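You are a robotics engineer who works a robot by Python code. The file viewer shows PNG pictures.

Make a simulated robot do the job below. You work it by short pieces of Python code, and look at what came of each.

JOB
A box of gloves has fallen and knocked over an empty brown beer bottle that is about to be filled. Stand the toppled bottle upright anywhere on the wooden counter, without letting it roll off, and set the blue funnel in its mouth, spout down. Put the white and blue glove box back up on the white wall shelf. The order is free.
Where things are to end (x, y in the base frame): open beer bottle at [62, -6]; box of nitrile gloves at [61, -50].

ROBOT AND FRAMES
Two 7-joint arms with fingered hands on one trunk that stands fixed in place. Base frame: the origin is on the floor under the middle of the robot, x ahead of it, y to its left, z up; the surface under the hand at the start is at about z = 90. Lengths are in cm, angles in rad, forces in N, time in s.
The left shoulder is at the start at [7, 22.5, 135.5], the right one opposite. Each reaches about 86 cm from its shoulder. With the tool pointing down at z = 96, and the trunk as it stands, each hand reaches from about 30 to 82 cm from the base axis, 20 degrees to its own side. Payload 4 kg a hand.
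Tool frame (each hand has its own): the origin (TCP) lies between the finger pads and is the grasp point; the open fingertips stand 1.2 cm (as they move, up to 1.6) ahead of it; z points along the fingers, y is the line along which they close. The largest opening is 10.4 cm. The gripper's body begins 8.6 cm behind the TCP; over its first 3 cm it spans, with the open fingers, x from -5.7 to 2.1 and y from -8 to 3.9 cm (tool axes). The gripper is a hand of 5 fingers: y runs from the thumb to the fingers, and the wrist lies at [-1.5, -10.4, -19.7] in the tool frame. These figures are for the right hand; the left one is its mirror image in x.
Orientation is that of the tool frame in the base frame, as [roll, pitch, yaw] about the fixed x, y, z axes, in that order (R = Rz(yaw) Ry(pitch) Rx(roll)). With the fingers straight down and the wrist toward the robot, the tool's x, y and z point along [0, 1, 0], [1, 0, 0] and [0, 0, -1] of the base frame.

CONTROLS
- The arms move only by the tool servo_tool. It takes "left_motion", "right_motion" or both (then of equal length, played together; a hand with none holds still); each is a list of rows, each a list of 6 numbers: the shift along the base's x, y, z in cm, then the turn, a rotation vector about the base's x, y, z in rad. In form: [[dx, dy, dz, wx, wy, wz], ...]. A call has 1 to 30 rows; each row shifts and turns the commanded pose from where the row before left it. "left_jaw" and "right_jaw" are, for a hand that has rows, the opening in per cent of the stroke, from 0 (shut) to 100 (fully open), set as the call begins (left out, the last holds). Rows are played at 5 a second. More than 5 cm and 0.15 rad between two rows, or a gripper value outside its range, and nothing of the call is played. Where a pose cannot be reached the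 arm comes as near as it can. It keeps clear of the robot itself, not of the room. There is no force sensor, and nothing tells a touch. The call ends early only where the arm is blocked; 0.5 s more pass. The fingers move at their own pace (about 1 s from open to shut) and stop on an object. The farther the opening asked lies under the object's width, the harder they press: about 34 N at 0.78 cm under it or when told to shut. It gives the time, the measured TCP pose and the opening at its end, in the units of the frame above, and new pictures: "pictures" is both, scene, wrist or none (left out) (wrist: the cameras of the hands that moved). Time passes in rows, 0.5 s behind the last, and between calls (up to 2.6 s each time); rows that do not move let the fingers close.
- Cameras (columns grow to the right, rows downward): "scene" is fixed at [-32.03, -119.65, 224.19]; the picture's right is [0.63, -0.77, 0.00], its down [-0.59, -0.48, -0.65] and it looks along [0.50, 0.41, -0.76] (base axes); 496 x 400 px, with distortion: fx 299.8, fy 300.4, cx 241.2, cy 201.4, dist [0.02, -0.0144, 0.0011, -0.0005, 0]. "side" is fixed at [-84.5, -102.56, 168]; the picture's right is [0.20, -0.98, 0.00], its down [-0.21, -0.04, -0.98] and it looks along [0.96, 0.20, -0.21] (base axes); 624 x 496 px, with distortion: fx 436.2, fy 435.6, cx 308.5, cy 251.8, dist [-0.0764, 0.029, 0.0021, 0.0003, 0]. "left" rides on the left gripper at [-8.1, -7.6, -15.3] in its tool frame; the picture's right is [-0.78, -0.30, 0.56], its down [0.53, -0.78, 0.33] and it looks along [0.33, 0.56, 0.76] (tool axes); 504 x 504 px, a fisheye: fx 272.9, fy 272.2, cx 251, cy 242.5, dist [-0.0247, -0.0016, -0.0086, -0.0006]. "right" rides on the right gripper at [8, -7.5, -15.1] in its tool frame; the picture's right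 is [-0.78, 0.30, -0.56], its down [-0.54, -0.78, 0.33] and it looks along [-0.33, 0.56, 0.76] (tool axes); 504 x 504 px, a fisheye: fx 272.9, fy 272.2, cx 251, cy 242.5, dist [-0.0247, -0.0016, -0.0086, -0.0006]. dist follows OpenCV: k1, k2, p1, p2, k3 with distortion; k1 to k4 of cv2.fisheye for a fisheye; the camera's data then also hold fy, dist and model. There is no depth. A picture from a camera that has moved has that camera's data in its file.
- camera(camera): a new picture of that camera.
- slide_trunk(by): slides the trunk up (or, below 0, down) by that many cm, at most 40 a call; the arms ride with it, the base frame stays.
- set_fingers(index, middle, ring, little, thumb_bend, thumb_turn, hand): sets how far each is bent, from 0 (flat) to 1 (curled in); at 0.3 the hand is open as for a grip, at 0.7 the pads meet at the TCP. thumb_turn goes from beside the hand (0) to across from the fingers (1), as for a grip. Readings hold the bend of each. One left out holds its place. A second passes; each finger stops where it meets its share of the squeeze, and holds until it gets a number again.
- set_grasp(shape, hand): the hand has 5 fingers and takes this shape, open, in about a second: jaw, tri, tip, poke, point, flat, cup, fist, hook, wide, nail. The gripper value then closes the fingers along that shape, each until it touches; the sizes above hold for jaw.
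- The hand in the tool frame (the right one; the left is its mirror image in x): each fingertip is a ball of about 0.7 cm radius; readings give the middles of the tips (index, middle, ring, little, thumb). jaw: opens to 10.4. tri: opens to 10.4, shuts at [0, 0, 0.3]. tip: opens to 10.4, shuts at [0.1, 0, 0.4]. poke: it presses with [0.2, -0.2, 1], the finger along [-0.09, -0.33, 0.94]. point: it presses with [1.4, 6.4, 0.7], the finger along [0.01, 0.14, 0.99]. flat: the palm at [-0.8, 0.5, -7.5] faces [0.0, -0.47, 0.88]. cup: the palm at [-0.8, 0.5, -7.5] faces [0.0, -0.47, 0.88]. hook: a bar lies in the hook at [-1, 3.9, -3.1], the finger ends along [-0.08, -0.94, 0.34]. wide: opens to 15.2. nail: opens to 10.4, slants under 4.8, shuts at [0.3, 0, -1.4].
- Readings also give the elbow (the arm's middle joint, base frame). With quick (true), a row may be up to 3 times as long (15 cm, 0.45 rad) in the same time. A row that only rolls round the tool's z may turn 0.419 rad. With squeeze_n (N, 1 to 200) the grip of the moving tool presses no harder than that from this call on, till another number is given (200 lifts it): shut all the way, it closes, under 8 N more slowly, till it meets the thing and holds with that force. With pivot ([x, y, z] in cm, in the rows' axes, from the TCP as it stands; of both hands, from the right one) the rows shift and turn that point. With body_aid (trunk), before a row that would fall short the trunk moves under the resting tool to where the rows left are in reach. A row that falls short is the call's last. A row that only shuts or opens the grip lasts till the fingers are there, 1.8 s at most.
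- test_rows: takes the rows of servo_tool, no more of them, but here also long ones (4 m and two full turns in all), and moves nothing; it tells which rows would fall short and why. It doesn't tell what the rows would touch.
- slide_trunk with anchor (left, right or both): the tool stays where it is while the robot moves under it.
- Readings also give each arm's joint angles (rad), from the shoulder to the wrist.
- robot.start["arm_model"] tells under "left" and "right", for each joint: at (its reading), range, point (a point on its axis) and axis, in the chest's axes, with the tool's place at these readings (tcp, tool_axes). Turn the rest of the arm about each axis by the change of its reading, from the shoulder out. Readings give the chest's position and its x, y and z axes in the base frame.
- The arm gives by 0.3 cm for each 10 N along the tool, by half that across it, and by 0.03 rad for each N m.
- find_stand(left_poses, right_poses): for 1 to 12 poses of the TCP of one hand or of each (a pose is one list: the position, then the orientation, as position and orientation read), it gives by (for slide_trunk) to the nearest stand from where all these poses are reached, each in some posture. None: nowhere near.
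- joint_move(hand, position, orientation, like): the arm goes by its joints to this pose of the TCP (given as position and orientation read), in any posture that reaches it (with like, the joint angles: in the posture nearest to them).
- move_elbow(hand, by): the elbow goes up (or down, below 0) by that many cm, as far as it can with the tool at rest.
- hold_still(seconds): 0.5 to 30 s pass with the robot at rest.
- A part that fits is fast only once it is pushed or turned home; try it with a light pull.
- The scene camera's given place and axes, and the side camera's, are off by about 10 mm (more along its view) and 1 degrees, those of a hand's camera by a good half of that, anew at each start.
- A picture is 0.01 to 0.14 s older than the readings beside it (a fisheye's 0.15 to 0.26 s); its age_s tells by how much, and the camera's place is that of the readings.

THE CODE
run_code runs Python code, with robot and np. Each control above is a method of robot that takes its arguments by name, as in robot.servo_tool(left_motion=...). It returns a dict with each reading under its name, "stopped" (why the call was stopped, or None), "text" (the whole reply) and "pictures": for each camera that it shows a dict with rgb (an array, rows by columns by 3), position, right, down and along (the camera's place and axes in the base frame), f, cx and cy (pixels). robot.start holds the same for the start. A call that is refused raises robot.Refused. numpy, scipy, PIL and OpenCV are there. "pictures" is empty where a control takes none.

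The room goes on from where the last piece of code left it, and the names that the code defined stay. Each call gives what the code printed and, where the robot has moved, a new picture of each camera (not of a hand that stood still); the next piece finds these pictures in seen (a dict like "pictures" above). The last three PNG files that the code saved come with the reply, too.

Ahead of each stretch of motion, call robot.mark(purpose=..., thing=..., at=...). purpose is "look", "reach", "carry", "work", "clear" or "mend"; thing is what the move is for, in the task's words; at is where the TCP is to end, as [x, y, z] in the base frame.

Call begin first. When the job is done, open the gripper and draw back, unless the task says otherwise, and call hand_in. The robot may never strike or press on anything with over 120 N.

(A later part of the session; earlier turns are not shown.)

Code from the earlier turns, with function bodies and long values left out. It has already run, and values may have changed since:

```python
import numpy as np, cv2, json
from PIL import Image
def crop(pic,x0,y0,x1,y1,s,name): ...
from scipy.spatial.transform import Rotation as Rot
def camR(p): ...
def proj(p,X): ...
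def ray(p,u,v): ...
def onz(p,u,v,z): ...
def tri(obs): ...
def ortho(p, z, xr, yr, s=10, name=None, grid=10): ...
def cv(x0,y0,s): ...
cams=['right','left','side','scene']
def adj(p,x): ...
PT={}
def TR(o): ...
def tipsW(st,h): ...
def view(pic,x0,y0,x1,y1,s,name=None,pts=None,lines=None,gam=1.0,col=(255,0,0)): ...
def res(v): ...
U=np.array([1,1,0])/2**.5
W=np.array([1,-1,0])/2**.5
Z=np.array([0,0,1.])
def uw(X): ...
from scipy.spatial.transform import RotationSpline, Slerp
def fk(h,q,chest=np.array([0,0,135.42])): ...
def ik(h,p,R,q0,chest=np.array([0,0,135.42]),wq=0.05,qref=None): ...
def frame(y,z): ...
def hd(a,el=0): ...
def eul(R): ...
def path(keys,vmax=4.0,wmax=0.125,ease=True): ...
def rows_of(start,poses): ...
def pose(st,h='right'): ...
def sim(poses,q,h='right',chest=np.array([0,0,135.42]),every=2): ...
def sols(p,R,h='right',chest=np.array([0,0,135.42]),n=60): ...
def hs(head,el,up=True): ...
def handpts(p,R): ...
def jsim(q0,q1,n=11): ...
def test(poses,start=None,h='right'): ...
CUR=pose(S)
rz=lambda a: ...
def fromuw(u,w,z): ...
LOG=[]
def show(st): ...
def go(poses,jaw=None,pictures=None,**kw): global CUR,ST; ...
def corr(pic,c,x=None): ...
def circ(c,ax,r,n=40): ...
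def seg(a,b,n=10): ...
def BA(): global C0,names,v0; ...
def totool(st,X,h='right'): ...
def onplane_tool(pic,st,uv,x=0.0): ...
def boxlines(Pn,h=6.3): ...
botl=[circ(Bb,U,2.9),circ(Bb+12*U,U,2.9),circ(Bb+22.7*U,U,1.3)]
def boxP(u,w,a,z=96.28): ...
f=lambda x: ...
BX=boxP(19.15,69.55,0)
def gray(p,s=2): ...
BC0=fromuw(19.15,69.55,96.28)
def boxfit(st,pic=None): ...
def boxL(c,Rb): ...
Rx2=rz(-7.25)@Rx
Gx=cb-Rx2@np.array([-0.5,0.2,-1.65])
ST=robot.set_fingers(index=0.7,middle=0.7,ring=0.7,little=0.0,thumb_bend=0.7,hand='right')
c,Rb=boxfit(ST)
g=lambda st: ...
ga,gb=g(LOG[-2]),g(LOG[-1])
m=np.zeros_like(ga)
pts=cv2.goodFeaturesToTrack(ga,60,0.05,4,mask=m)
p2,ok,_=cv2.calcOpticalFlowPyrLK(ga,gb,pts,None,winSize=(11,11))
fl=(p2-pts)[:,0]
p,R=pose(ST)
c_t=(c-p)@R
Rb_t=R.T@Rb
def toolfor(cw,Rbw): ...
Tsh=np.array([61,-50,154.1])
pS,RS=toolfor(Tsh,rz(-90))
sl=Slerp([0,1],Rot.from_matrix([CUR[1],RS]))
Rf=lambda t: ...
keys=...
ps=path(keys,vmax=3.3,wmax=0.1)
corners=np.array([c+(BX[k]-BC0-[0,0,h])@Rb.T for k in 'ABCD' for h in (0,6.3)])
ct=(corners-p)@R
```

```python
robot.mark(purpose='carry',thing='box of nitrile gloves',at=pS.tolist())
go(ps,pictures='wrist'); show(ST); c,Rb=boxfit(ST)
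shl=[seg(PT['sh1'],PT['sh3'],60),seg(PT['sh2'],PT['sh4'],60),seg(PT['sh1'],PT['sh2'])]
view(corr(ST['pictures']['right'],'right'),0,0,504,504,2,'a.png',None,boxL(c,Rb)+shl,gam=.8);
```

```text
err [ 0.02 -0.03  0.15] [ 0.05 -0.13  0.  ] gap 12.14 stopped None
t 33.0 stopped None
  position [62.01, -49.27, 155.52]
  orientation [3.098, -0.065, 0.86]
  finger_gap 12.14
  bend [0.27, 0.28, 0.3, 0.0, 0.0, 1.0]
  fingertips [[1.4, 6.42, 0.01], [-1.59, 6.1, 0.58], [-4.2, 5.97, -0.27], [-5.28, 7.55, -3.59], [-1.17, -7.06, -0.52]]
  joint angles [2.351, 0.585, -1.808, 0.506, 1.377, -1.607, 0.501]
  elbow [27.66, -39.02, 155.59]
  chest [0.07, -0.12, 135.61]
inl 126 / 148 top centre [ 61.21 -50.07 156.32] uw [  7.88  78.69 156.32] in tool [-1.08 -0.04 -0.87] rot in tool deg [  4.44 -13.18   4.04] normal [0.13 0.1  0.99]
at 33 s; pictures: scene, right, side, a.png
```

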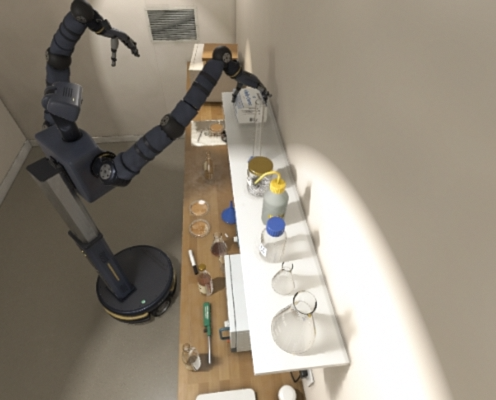

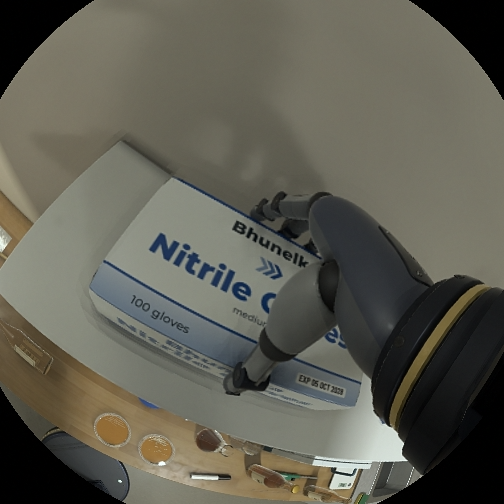

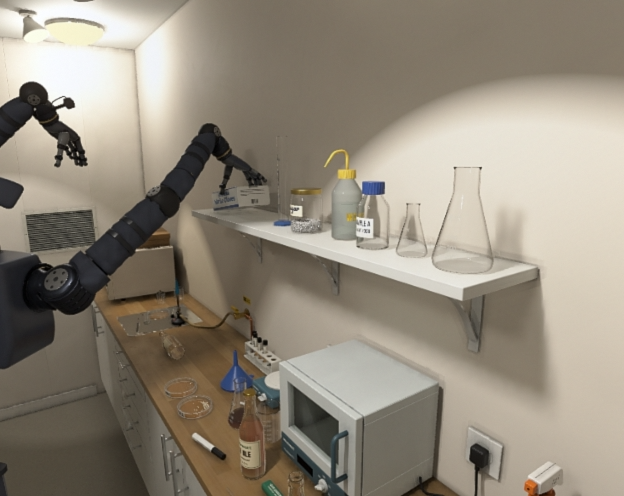

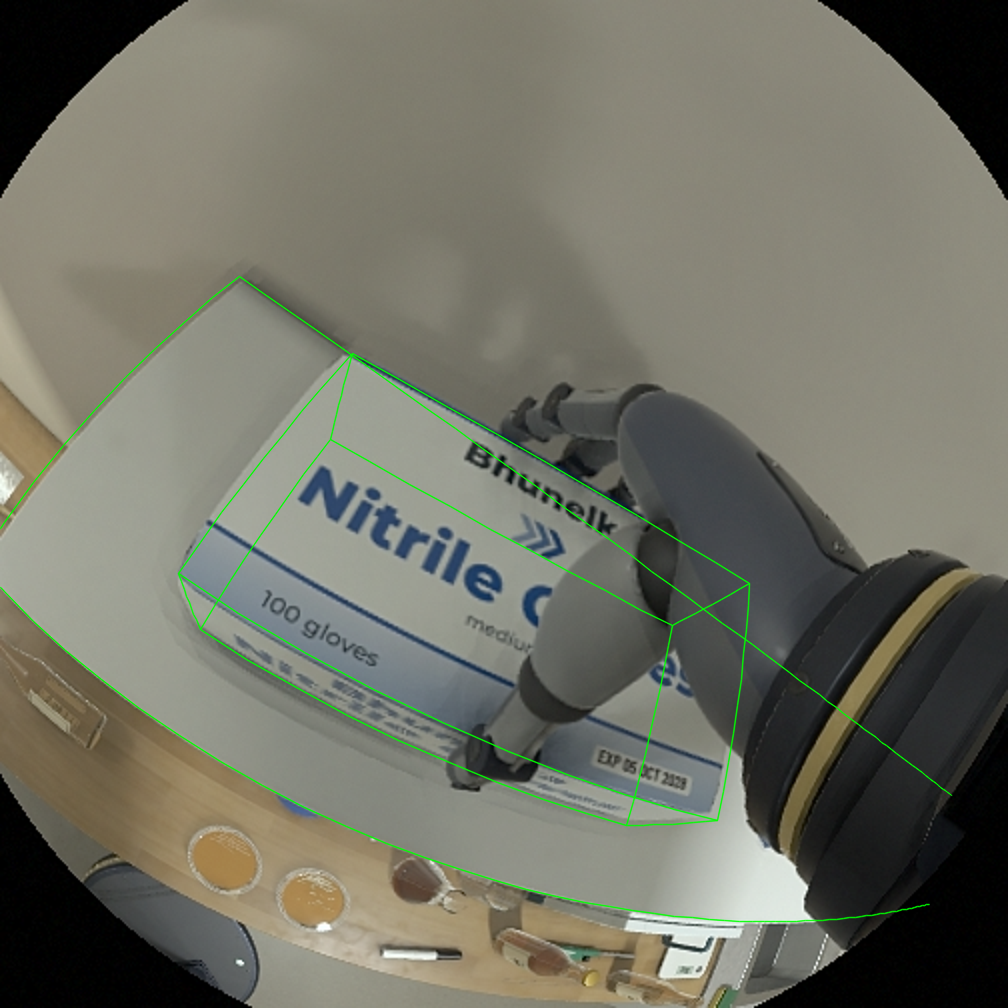

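```python
Rl=Rot.from_rotvec(np.cross(Rb@Z,Z)*0.4).as_matrix()
pe=CUR[0]+[0,0,-2.25]
robot.mark(purpose='carry',thing='box of nitrile gloves',at=pe.tolist())
go(path([CUR,(pe,Rl@CUR[1])],vmax=0.9),pictures='wrist'); show(ST); c,Rb=boxfit(ST)
view(corr(ST['pictures']['right'],'right'),40,120,400,460,3,'a.png',None,boxL(c,Rb)+shl,gam=.8);
```

```text
err [-0.15 -0.06  0.39] [ 0.16 -0.37  0.13] gap 12.26 stopped None
t 34.3 stopped None
  position [61.84, -49.3, 153.51]
  orientation [3.08, -0.133, 0.864]
  finger_gap 12.26
  bend [0.26, 0.28, 0.3, 0.0, 0.0, 1.0]
  fingertips [[1.38, 6.58, -0.12], [-1.6, 6.16, 0.45], [-4.2, 5.97, -0.27], [-5.28, 7.55, -3.59], [-1.2, -6.88, -0.51]]
  joint angles [2.351, 0.733, -1.782, 0.757, 1.374, -1.573, 0.653]
  elbow [25.74, -42.99, 153.52]
  chest [-0.15, -0.0, 135.71]
inl 140 / 158 top centre [ 61.04 -50.16 154.4 ] uw [  7.7   78.63 154.4 ] in tool [-1.04  0.01 -1.04] rot in tool deg [ 4.08 -7.72  4.67] normal [ 0.01 -0.01  1.  ]
at 34 s; pictures: scene, right, side, a.png
```

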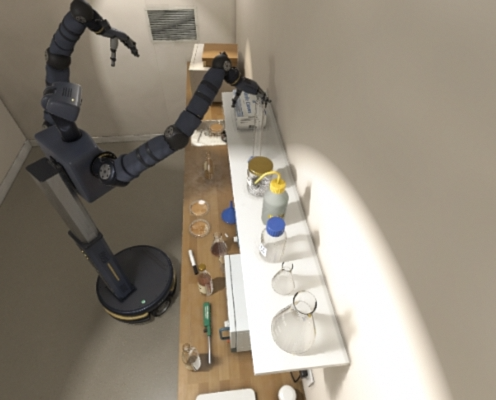

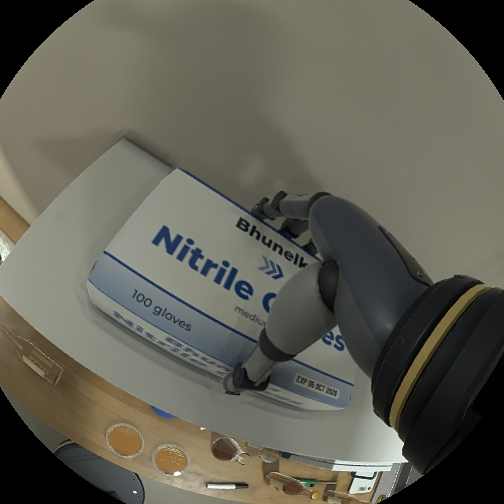

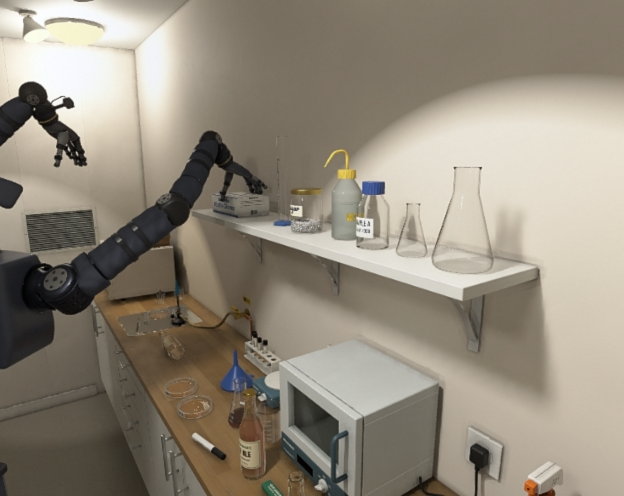

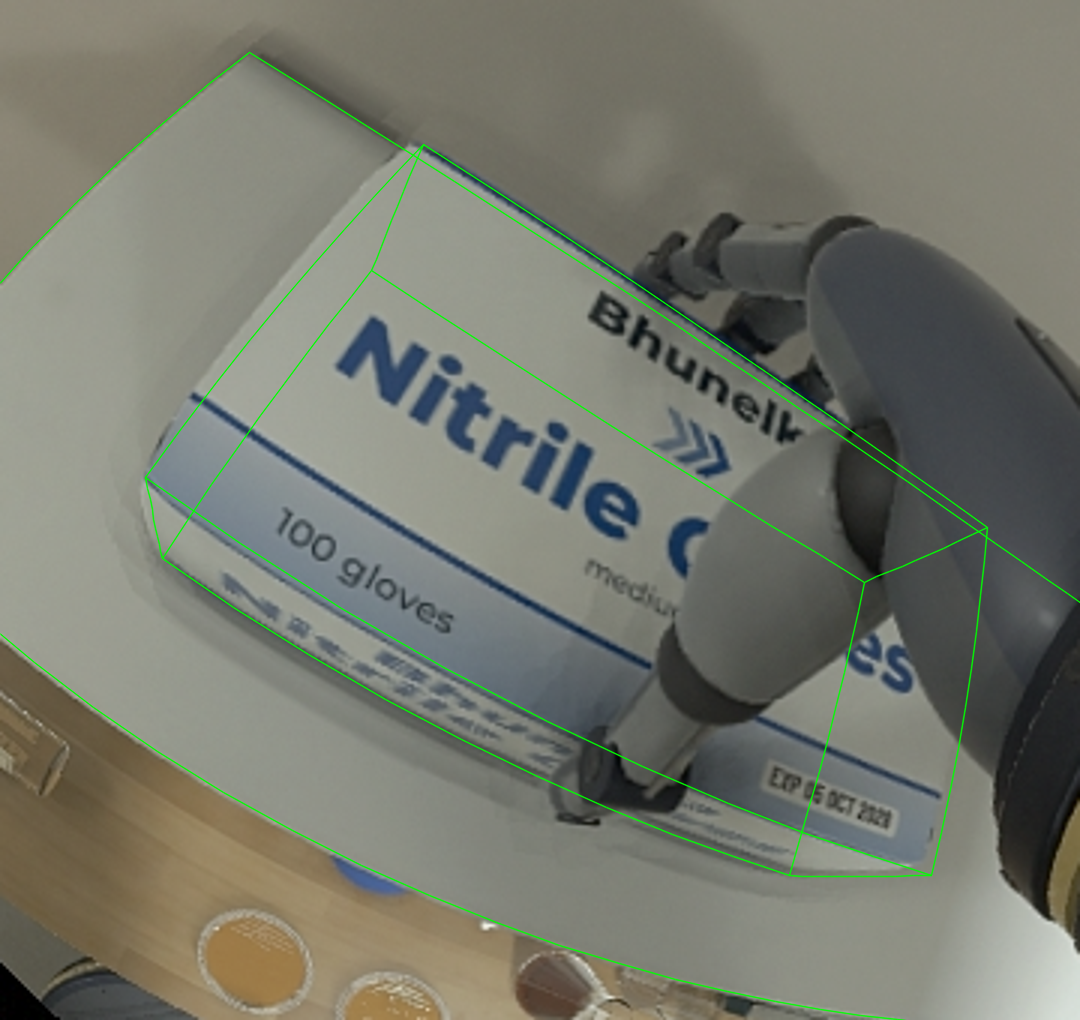

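```python
Bb=np.array([60.7,-21.95,92.97]); BM=np.array([76.9,-5.8,92.97]); bd=(BM-Bb)/np.linalg.norm(BM-Bb); print(bd,np.linalg.norm(BM-Bb))
HG=9.8
Rg=frame(np.cross(bd,Z),-Z); G=Bb+HG*bd-0.85*Z
pre=G+[0,0,11]-1.5*W-1.5*U
kout=[CUR,(CUR[0]+[0,0,3.0]-0.3*W,CUR[1]),(CUR[0]+[0,0,4.2]-8*W,Rg),(fromuw(12,56,154),Rg)]
kdown=[kout[-1],(fromuw(20,53,135),Rg),(pre,Rg),(G,Rg)]
b1=path(kout,vmax=8,wmax=.3,ease=False)+path(kdown,vmax=8,wmax=.3,ease=False); print(len(b1),test(b1))
for head in (50,55,60,65,70,80):
    Rp=hs(head,0); Pp=np.array([62,-6,90+HG])+0.85*Rp[:,2]
    mid=Slerp([0,1],Rot.from_matrix([Rg,Rp]))
    ps=path([(G,Rg),(G+[0,0,4],mid(0.03).as_matrix()),(np.array([65.5,-10.5,104]),mid(0.5).as_matrix()),(Pp+[0,0,3.5],Rp),(Pp,Rp)],vmax=6,wmax=0.2,ease=False)
    print(head,len(b1+ps),test(b1+ps+[(Pp-7*Rp[:,2],Rp)])[:140])
```

```text
[0.71 0.71 0.  ] 22.87493169388709
13 every row is in reach
50 22 right hand would fall short: row 22 (row 22: the arm would meet the robot's body; short by 1.1 cm and 0.017 rad; another posture of the arm 
55 22 right hand would fall short: row 22 (row 22: the arm would meet the robot's body; short by 0.3 cm and 0.0 rad; another posture of the arm re
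60 22 every row is in reach
65 23 every row is in reach
70 23 every row is in reach
80 23 every row is in reach
at 34 s; pictures: scene, side
```

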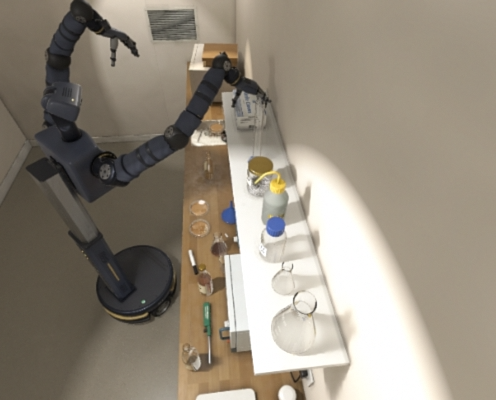

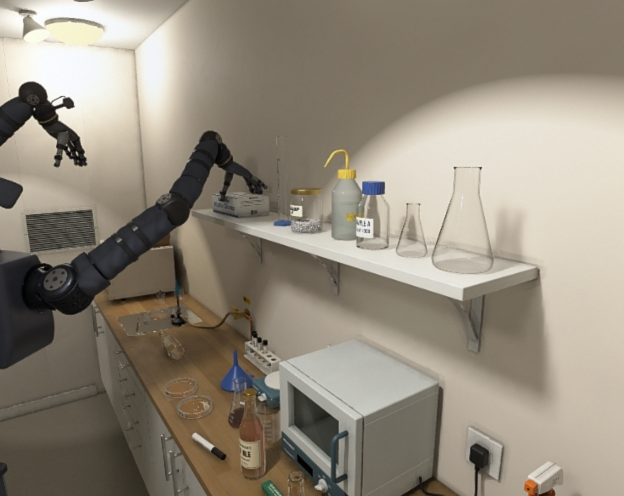

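```python
robot.mark(purpose='clear',thing='box of nitrile gloves',at=fromuw(10,58,156.5).tolist())
ST=robot.set_grasp(shape='wide',hand='right'); print(ST['right_fingertips'],ST['right_finger_gap'])
assert ST['right_fingertips'][4][1]<-8.0 and ST['right_finger_gap']>14.8
sl=Slerp([0,1],Rot.from_matrix([CUR[1],Rg]))
kall=[CUR,(CUR[0]+[0,0,3.0]-0.3*W,CUR[1]),(CUR[0]+[0,0,4.2]-6*W,sl(0.5).as_matrix()),(fromuw(9.5,61,157),Rg),(fromuw(12.5,54.5,151),Rg),(fromuw(21,53.5,133),Rg),(pre,Rg)]
ps=path(kall,vmax=4.0); print(len(ps),test(ps))
for a,b in ps[:12]: print(uw(a))
go(ps[:10]) ; 
robot.mark(purpose='reach',thing='open beer bottle',at=G.tolist())
go(ps[10:],jaw=62,pictures='wrist'); show(ST)
botl=[circ(Bb,bd,2.95),circ(Bb+12.5*bd,bd,2.95),circ(BM,bd,1.3)]
view(corr(ST['pictures']['right'],'right'),20,100,380,460,3,'a.png',tipsW(ST,'right'),botl,gam=.8);
```

```text
[[1.31, 7.57, -0.83], [-1.39, 7.43, -0.43], [-4.11, 7.06, -0.77], [-5.19, 7.54, -3.7], [-0.87, -8.15, -1.32]] 13.71
Traceback (most recent call last):
  File "code39", line 4, in <module>
    assert ST['right_fingertips'][4][1]<-8.0 and ST['right_finger_gap']>14.8
           ^^^^^^^^^^^^^^^^^^^^^^^^^^^^^^^^^^^^^^^^^^^^^^^^^^^^^^^^^^^^^^^^^
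AssertionError
at 35 s; pictures: scene, right, side
```

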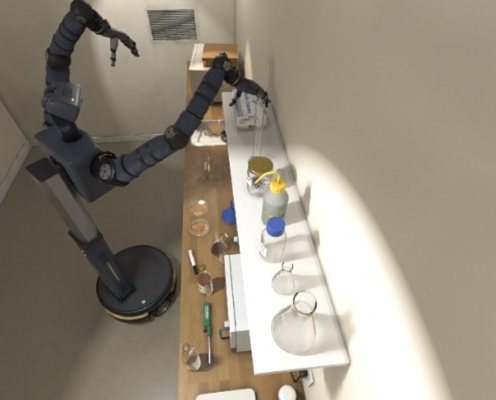

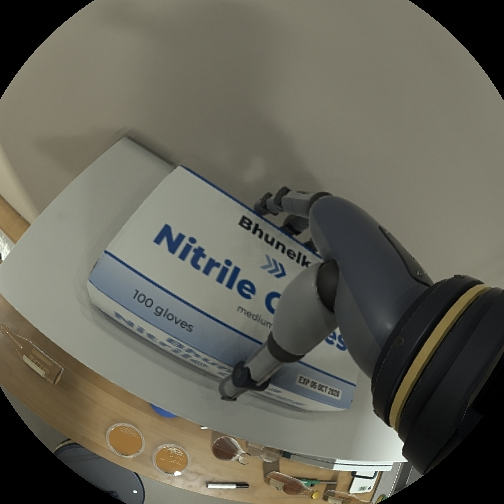

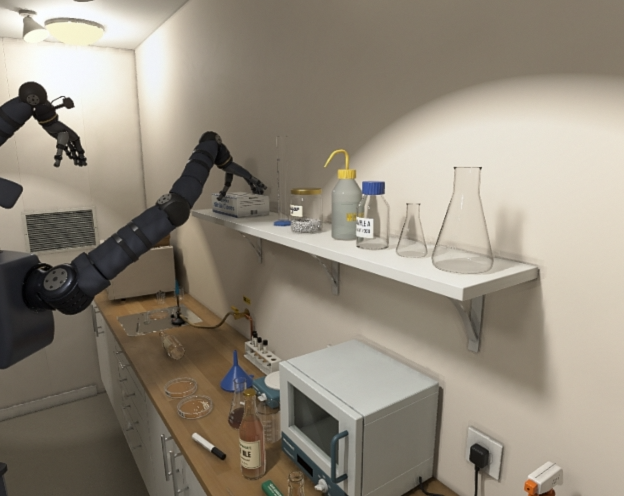

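```python
sl=Slerp([0,1],Rot.from_matrix([CUR[1],Rg]))
kall=[CUR,(CUR[0]+[0,0,3.2]-0.2*W,CUR[1]),(CUR[0]+[0,0,4.4]-6*W,sl(0.5).as_matrix()),(fromuw(9.5,61,157),Rg),(fromuw(12.5,54.5,151),Rg),(fromuw(21,53.5,133),Rg),(pre,Rg)]
ps=[(CUR[0]+[0,0,0.5],CUR[1])]+path(kall,vmax=4.0); t_=test(ps); print(len(ps),t_)
for a,b in ps[:12]: print(uw(a))
assert 'every' in t_
go(ps[:9],jaw=100)
robot.mark(purpose='reach',thing='open beer bottle',at=G.tolist())
go(ps[9:],jaw=62,pictures='wrist'); show(ST)
botl=[circ(Bb,bd,2.95),circ(Bb+12.5*bd,bd,2.95),circ(BM,bd,1.3)]
view(corr(ST['pictures']['right'],'right'),20,100,380,460,3,'a.png',tipsW(ST,'right'),botl,gam=.8);
```

```text
24 every row is in reach
[  9.02  78.65 153.62]
[  9.02  78.6  155.06]
[  9.    76.07 157.21]
[  9.02  72.21 157.52]
[  8.95  68.33 157.45]
[  8.96  64.46 157.28]
[  9.61  60.66 156.94]
[ 10.77  57.53 155.04]
[ 11.97  55.18 152.22]
[ 13.46  53.77 148.94]
[ 15.09  53.21 145.47]
[ 16.76  53.11 141.97]
err [-0.21  0.09  0.  ] [-0.19 -0.19  0.01] gap 15.2 stopped None
err [ 0.01  0.07 -0.04] [-0.06  0.02  0.12] gap 9.56 stopped None
t 41.6 stopped None
  position [65.53, -14.96, 103.08]
  orientation [3.141, 0.001, 0.786]
  finger_gap 9.56
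  bend [0.33, 0.34, 0.34, 0.35, 0.33, 0.98]
  fingertips [[0.65, 5.37, 0.35], [-1.15, 5.42, 0.4], [-2.74, 5.43, -0.01], [-4.33, 5.28, -1.66], [-0.03, -5.55, 0.25]]
  joint angles [1.674, 0.257, -2.173, 1.295, 1.173, -1.25, 2.005]
  elbow [39.4, -29.33, 137.88]
  chest [0.11, -0.02, 135.45]
at 42 s; pictures: scene, right, side, a.png
```

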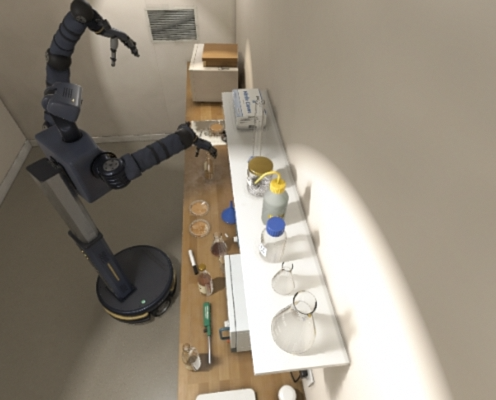

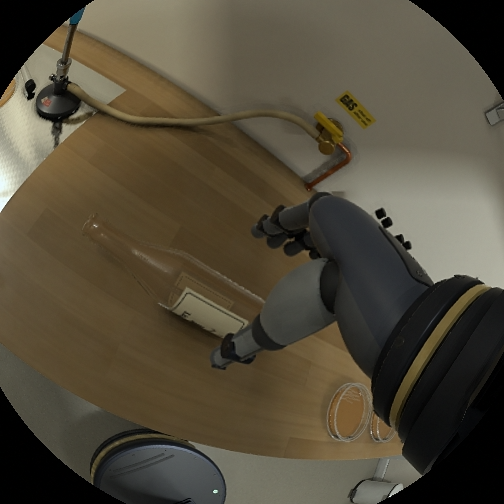

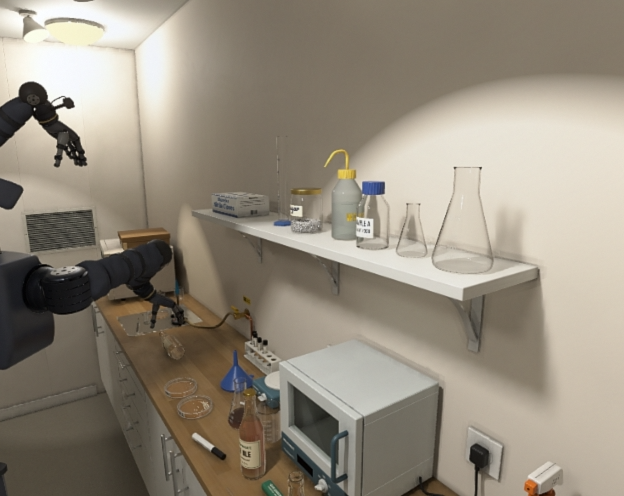

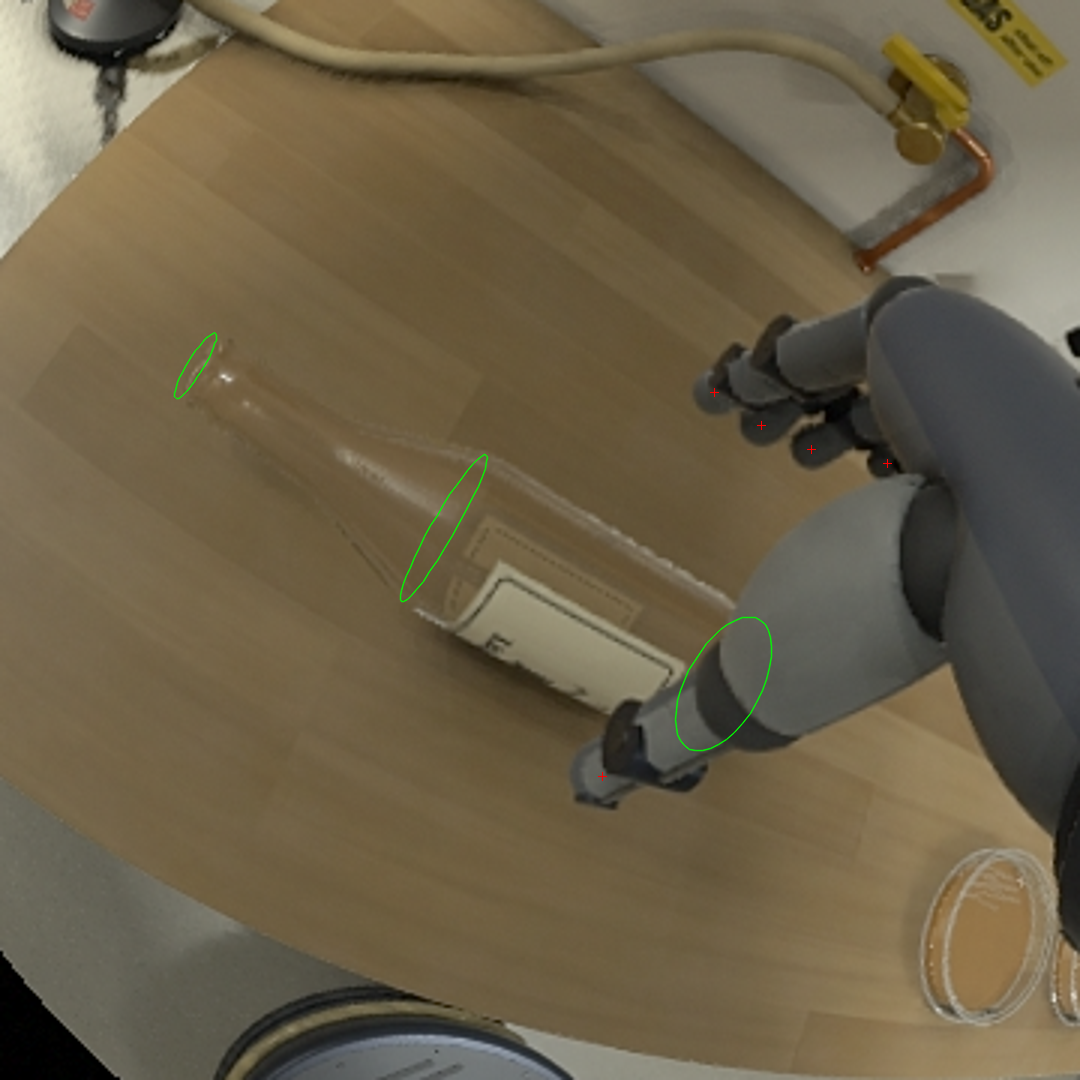

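```python
P6=dict(seen); ST6=ST
b1=path([CUR,(G+[0,0,4.5],Rg),(G,Rg)],vmax=3)
def standpath(head,start=None,Pp=None,hz=3.0,**kw):
    start=start or (G,Rg); Rp=hs(head,0); 
    if Pp is None: Pp=np.array([62,-6,90+HG])+0.85*Rp[:,2]
    mid=Slerp([0,1],Rot.from_matrix([start[1],Rp]))
    return path([start,(start[0]+[0,0,4],mid(0.03).as_matrix()),((start[0]+Pp)/2+[0,0,7.5],mid(0.5).as_matrix()),(Pp+[0,0,hz+0.6],mid(0.93).as_matrix()),(Pp+[0,0,hz-1],Rp)],**kw),Pp,Rp
for head in (55,60,65,70,80):
    ps,Pp,Rp=standpath(head,vmax=3.5,wmax=0.12)
    print(head,len(b1+ps),test(b1+ps+[(Pp,Rp),(Pp-7*Rp[:,2],Rp)])[:140])
ps,Pp,Rp=standpath(65,vmax=3.5,wmax=0.12); q=sim(b1+ps,ST['right_joint angles'])
```

```text
55 22 every row is in reach
60 22 every row is in reach
65 22 every row is in reach
70 22 every row is in reach
80 22 every row is in reach
0 [ 66.08 -15.03 102.04] q [ 1.65  0.24 -2.18  1.25  1.17 -1.23  1.99] e0.00 elb [ 39.39 -28.86 136.78] wr [ 57.65  -8.7  121.77]
2 [ 67.6  -15.03  97.46] q [ 1.54  0.18 -2.19  1.08  1.15 -1.15  1.96] e0.00 elb [ 39.67 -26.85 133.18] wr [ 59.16  -8.7  117.18]
4 [ 67.64 -15.03  93.09] q [ 1.44  0.14 -2.21  0.96  1.12 -1.09  1.96] e0.00 elb [ 39.46 -25.42 130.01] wr [ 59.21  -8.7  112.81]
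6 [ 67.64 -15.03  93.8 ] q [ 1.46  0.16 -2.21  1.    1.11 -1.09  1.98] e0.00 elb [ 39.5  -26.07 130.66] wr [ 58.99  -9.01 113.52]
8 [ 67.45 -14.68  98.48] q [ 1.57  0.32 -2.18  1.28  1.01 -1.02  2.14] e0.00 elb [ 38.85 -31.19 134.38] wr [ 56.66 -11.83 117.85]
10 [ 66.65 -13.19 101.39] q [ 1.6   0.46 -2.13  1.49  0.8  -0.92  2.35] e0.00 elb [ 37.31 -35.63 135.22] wr [ 53.38 -14.28 119.36]
12 [ 65.59 -11.22 103.13] q [ 1.54  0.58 -2.05  1.63  0.52 -0.84  2.57] e0.00 elb [ 35.56 -38.99 133.57] wr [ 50.25 -16.01 118.69]
14 [ 64.64  -9.46 103.46] q [ 1.38  0.66 -1.94  1.69  0.17 -0.76  2.8 ] e0.00 elb [ 33.54 -41.31 129.69] wr [ 47.73 -17.47 115.71]
16 [ 63.49  -7.34 103.45] q [ 1.13  0.7  -1.73  1.69 -0.22 -0.68  3.  ] e0.00 elb [ 30.8  -42.34 123.98] wr [ 45.62 -17.95 111.7 ]
18 [ 62.56  -5.6  103.43] q [ 0.66  0.64 -1.2   1.62 -0.59 -0.46  3.  ] e0.00 elb [ 24.45 -40.84 114.2 ] wr [ 44.36 -18.05 107.17]
20 [ 62.36  -5.23 102.64] q [ 0.25  0.32 -0.54  1.46 -0.92  0.01  2.87] e0.00 elb [ 16.56 -31.95 105.24] wr [ 44.43 -18.59 102.1 ]
21 [ 62.36  -5.23 101.8 ] q [ 0.2   0.21 -0.4   1.4  -0.92  0.16  2.76] e0.00 elb [ 15.34 -28.56 104.03] wr [ 44.57 -18.69 100.3 ]
at 42 s; pictures: scene, side
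```

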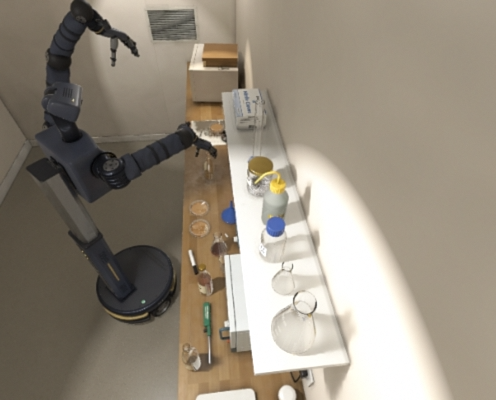

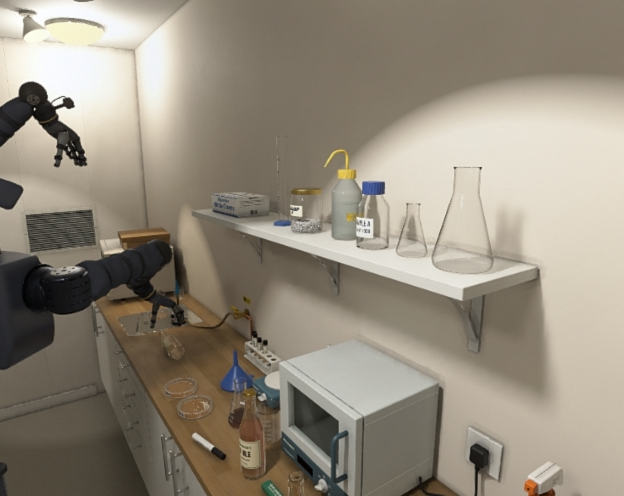

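```python
go(b1,pictures='wrist'); show(ST)
view(corr(ST['pictures']['right'],'right'),20,100,380,460,3,'a.png',tipsW(ST,'right'),botl,gam=.8);
```

```text
err [-0.17  0.03 -0.04] [-0.15  0.02 -0.05] gap 9.56 stopped None
t 43.3 stopped None
  position [67.47, -15.0, 92.08]
  orientation [3.14, 0.002, 0.783]
  finger_gap 9.56
  bend [0.33, 0.34, 0.34, 0.35, 0.33, 0.98]
  fingertips [[0.65, 5.37, 0.35], [-1.15, 5.42, 0.4], [-2.74, 5.43, -0.01], [-4.33, 5.28, -1.66], [-0.03, -5.55, 0.25]]
  joint angles [1.375, 0.159, -2.101, 0.949, 1.021, -1.133, 1.941]
  elbow [38.9, -25.8, 127.89]
  chest [-0.05, 0.02, 135.51]
at 43 s; pictures: scene, right, side, a.png
```

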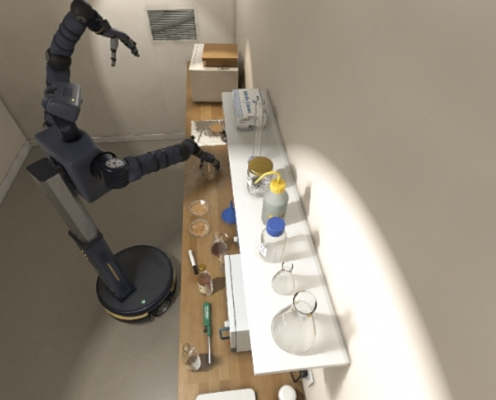

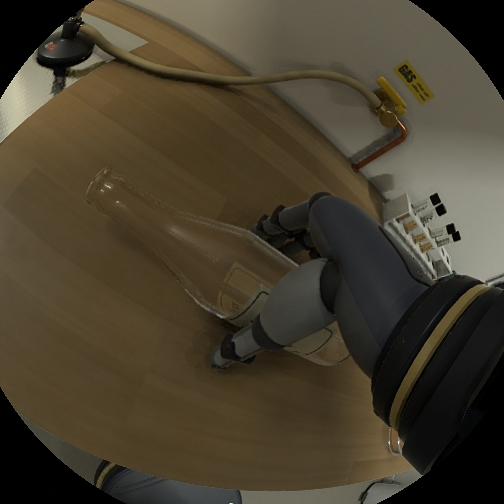

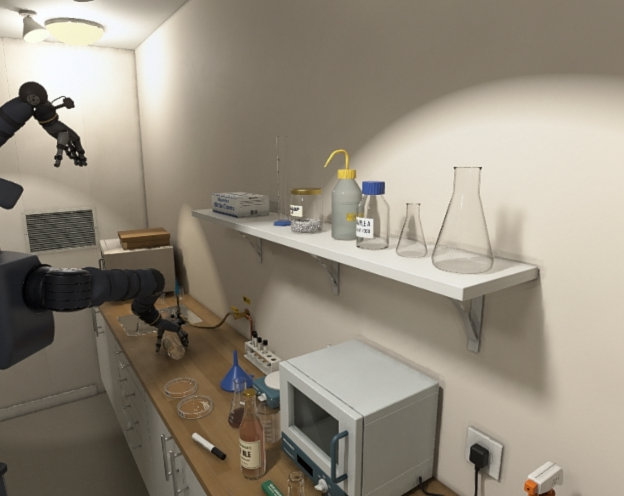

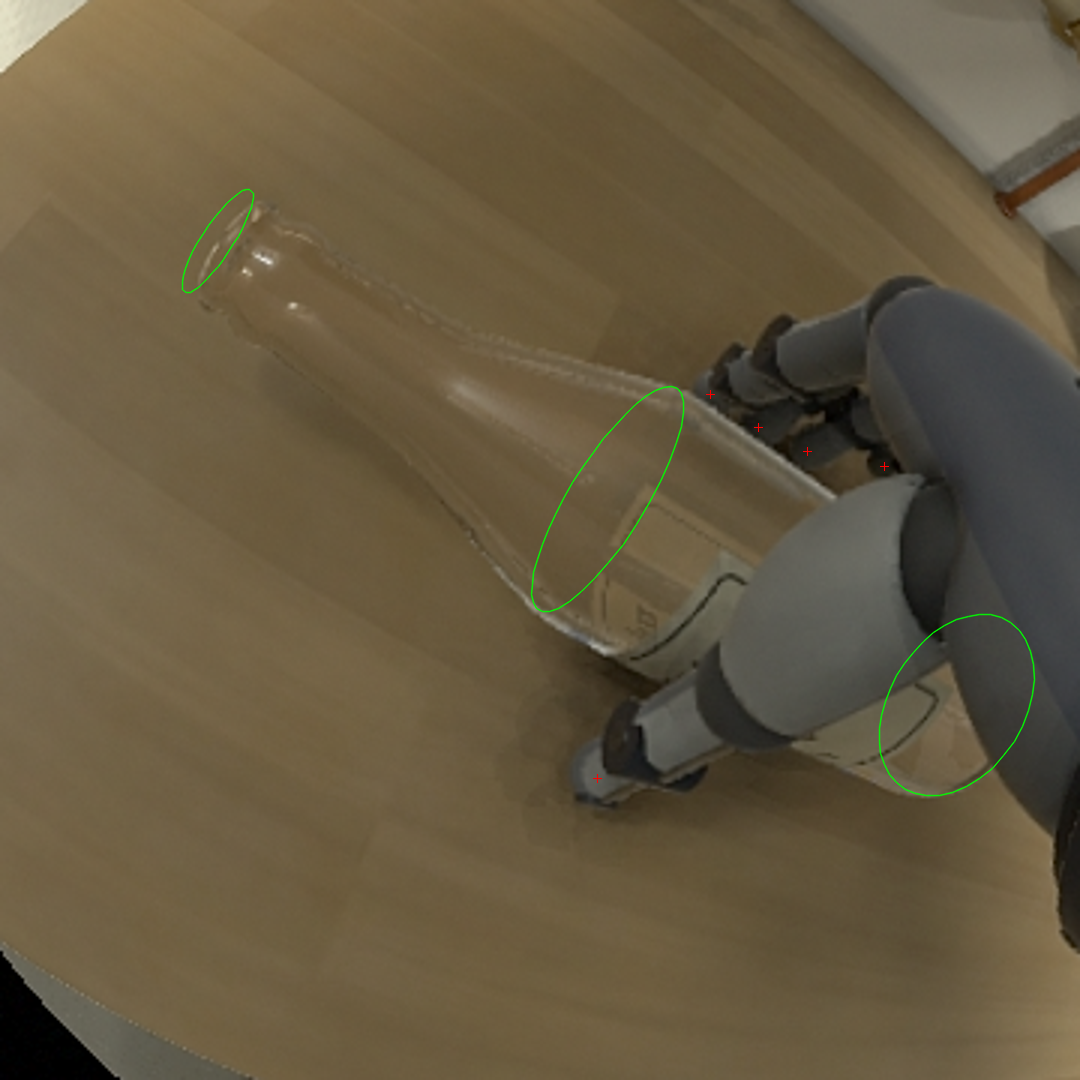

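```python
ST7=ST
go([CUR,CUR,CUR],jaw=0,pictures='wrist',squeeze_n=25); show(ST)
view(corr(ST['pictures']['right'],'right'),20,100,380,460,3,'a.png',tipsW(ST,'right'),botl,gam=.8);
```

```text
err [-0.17  0.05 -0.03] [-0.11 -0.1   0.07] gap 5.34 stopped None
t 45.8 stopped None
  position [67.47, -14.98, 92.09]
  orientation [3.139, 0.0, 0.785]
  finger_gap 5.34
  bend [0.54, 0.54, 0.52, 0.53, 0.45, 0.99]
  fingertips [[0.55, 2.72, 0.34], [-1.12, 2.8, 0.39], [-2.68, 3.11, -0.02], [-4.17, 3.07, -1.18], [0.08, -4.16, 0.31]]
  joint angles [1.377, 0.159, -2.101, 0.949, 1.019, -1.133, 1.943]
  elbow [38.9, -25.8, 127.89]
  chest [-0.05, 0.03, 135.51]
at 46 s; pictures: scene, right, side, a.png
```

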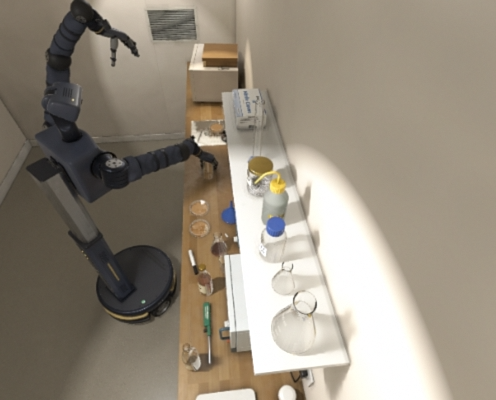

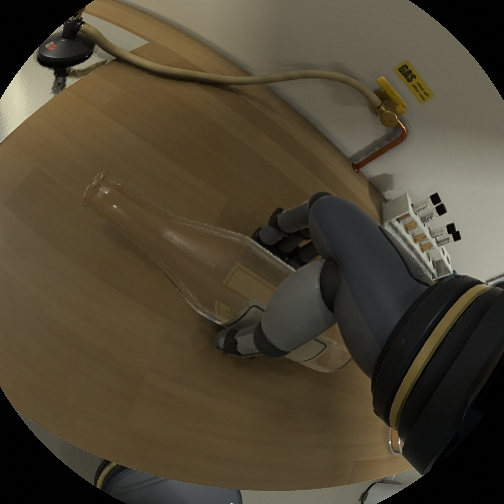

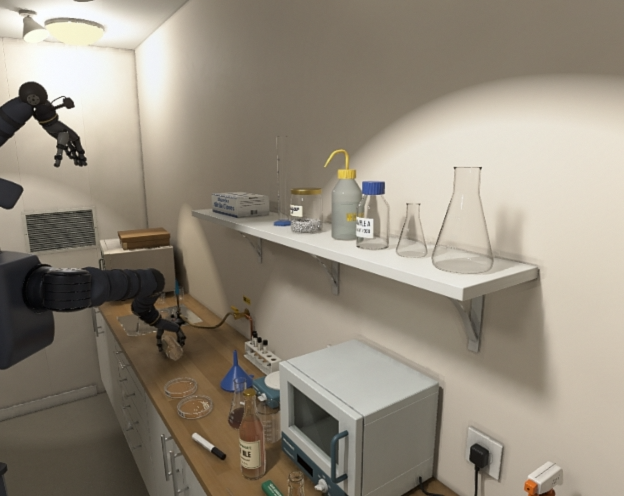

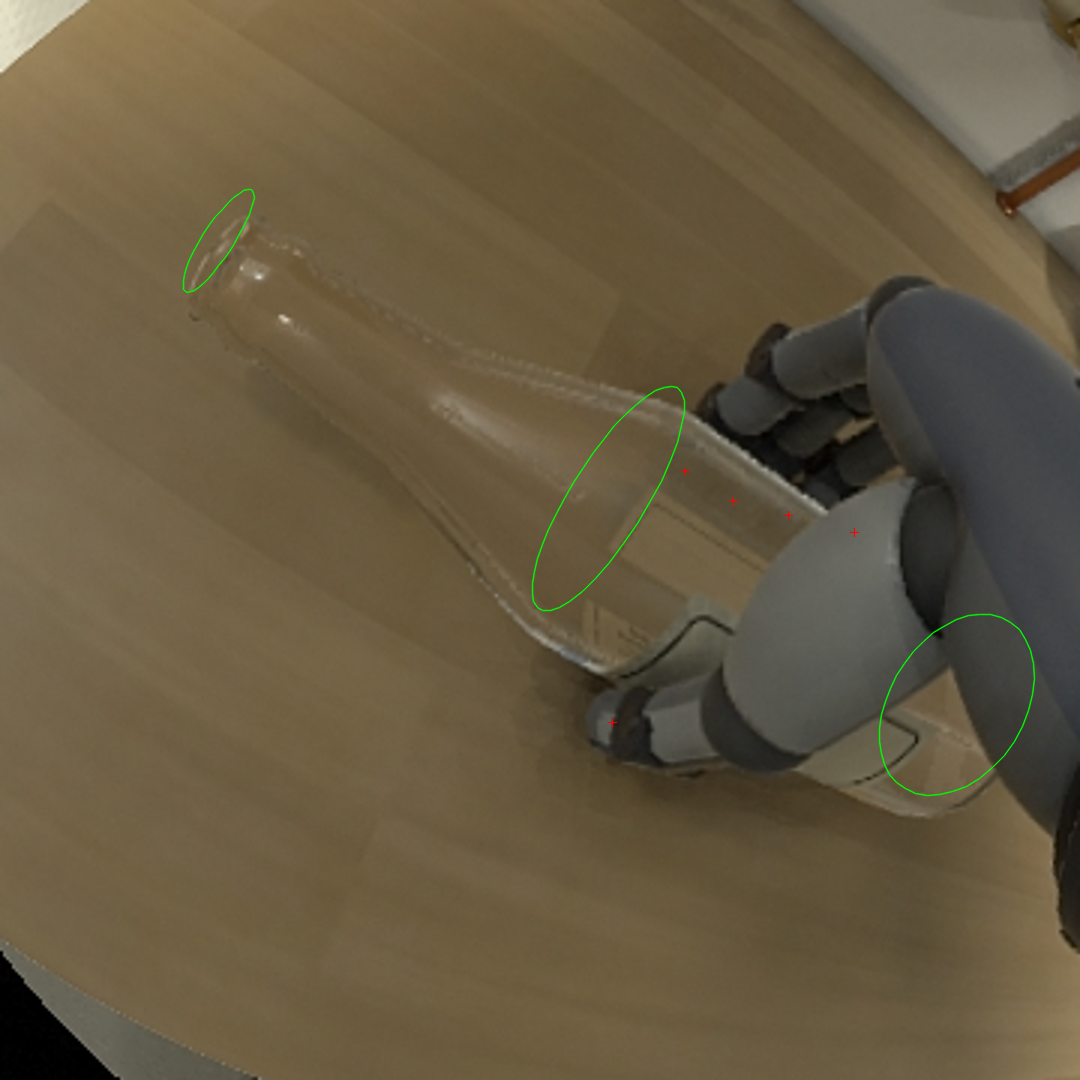

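```python
Rp=hs(65,0); Pp=np.array([62,-6,90+HG])+0.85*Rp[:,2]+0.55*Rp[:,1]
ps,Pp,Rp=standpath(65,start=CUR,Pp=Pp,hz=3.2,vmax=3.0,wmax=0.11); t_=test(ps+[(Pp,Rp)]); print(len(ps),t_); assert 'every' in t_
print([round(float(min((a+b@np.array([-HG,-0.55+3*np.cos(t),-0.85+3*np.sin(t)]))[2] for t in np.linspace(0,6.3,20))),1) for a,b in ps])
robot.mark(purpose='carry',thing='open beer bottle',at=Pp.tolist())
go(ps,pictures='wrist'); show(ST)
p,R=pose(ST); b0=p+R@np.array([-HG,-0.55,-0.85]); ax=R[:,0]
def botL(b0,ax): return [circ(b0,ax,2.98),circ(b0+12.4*ax,ax,2.98),circ(b0+22.5*ax,ax,1.3),seg(b0,b0+22.5*ax)]
view(corr(ST['pictures']['right'],'right'),20,100,380,460,3,'a.png',None,botL(b0,ax),gam=.8);
```

```text
17 every row is in reach
[91.3, 93.6, 94.3, 94.9, 95.3, 95.6, 95.6, 95.4, 95.0, 94.5, 94.1, 93.8, 93.7, 93.6, 93.6, 92.9, 92.2]
err [0.04 0.06 0.15] [ 0.1   0.   -0.34] gap 4.2 stopped None
t 50.4 stopped None
  position [62.9, -5.4, 102.15]
  orientation [-0.441, -1.569, -1.572]
  finger_gap 4.2
  bend [0.57, 0.56, 0.54, 0.56, 0.53, 1.0]
  fingertips [[0.56, 2.4, 0.4], [-1.14, 2.6, 0.34], [-2.77, 2.8, 0.02], [-4.24, 2.64, -1.16], [-0.01, -3.78, 0.25]]
  joint angles [0.209, 0.194, -0.374, 1.389, -1.005, 0.168, 2.827]
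  elbow [15.85, -28.29, 104.24]
  chest [-0.02, 0.01, 135.54]
at 50 s; pictures: scene, right, side, a.png
```

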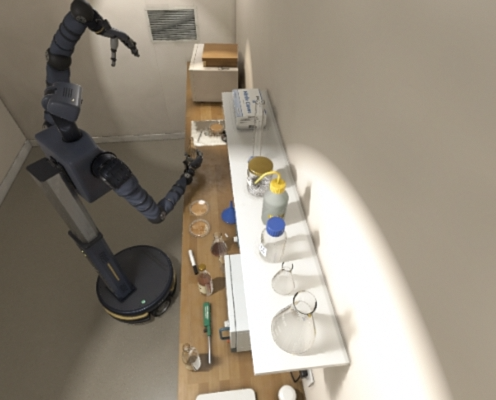

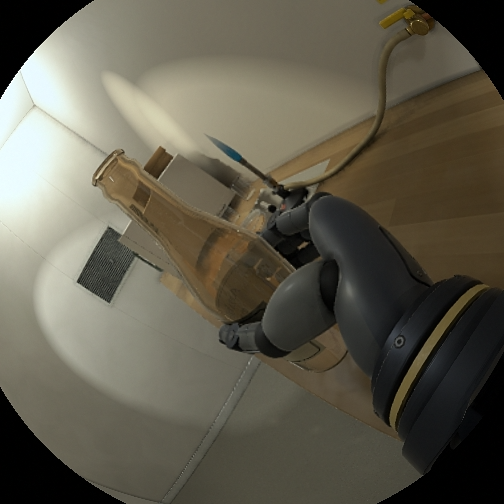

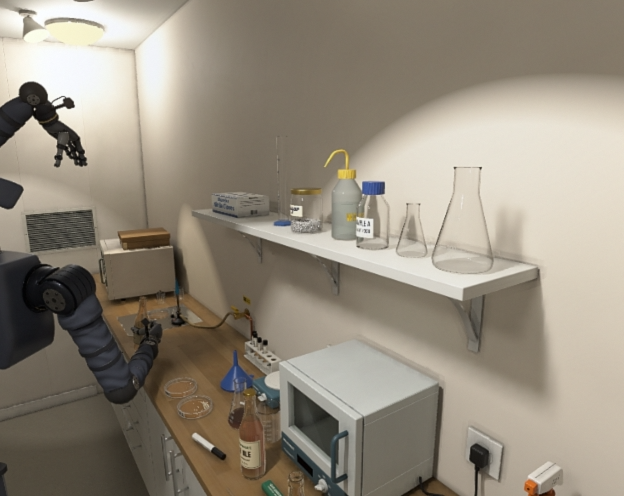

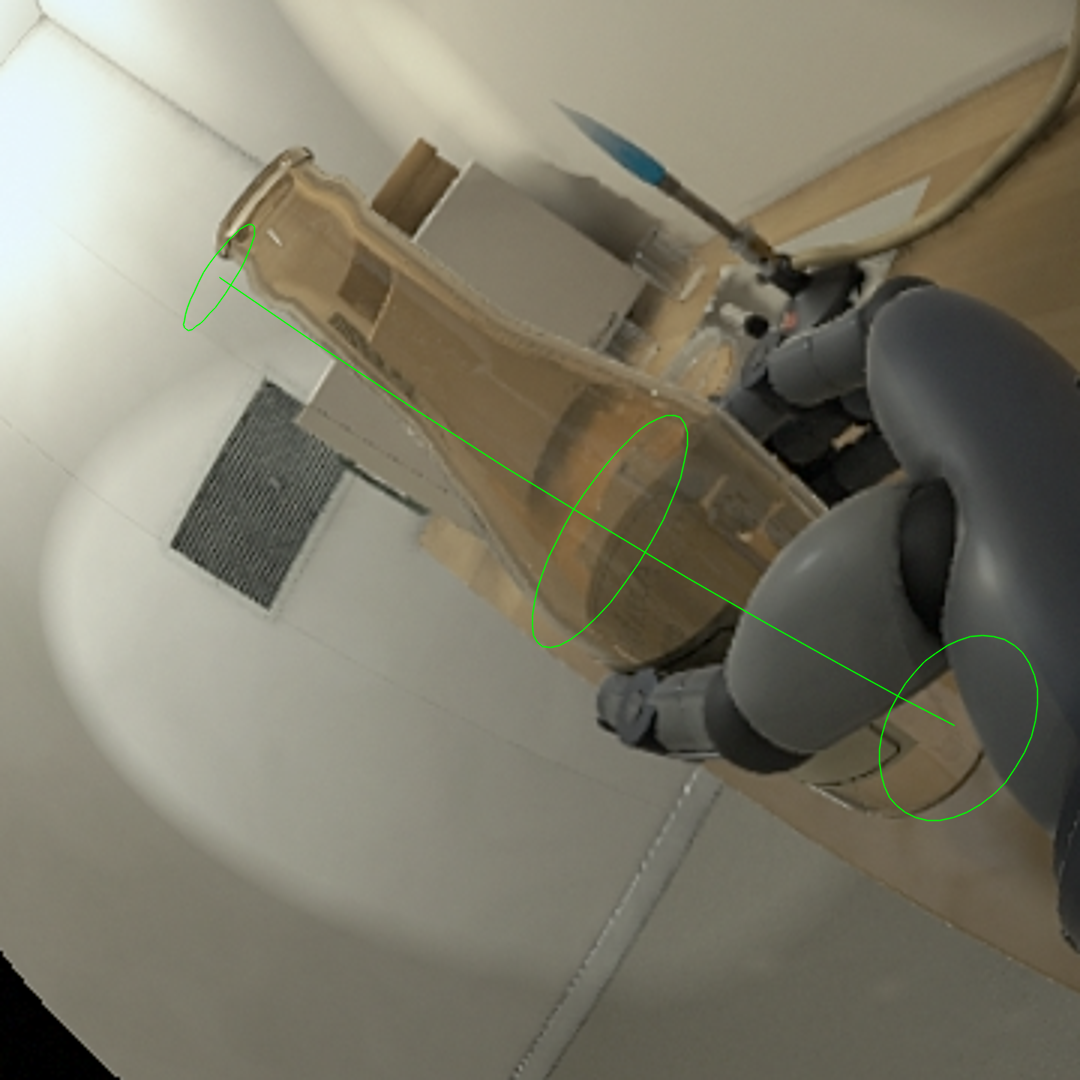

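```python
P8=dict(seen); ST8=ST
P8['left']=robot.camera(camera='left')['pictures']['left']
C8={k:corr(P8[k],k) for k in cams}
a=view(C8['side'],120,285,175,375,10,None,None,botL(b0,ax),gam=.7); a2=view(C8['side'],120,285,175,375,10,None,gam=.7)
Image.fromarray(np.hstack([a,a2])).save('a.png')
a=view(C8['left'],325,225,385,285,10,None,None,botL(b0,ax),gam=.8); a2=view(C8['left'],325,225,385,285,10,None,gam=.8)
b=view(C8['scene'],165,130,215,180,12,None,None,botL(b0,ax),gam=.9); b2=view(C8['scene'],165,130,215,180,12,None,gam=.9)
Image.fromarray(np.vstack([np.hstack([a,a2]),np.hstack([b,b2])])).save('b.png')
view(C8['right'],80,135,360,385,4,'c.png',gam=.8);
```

```text
at 50 s; pictures: a.png, b.png, c.png
```

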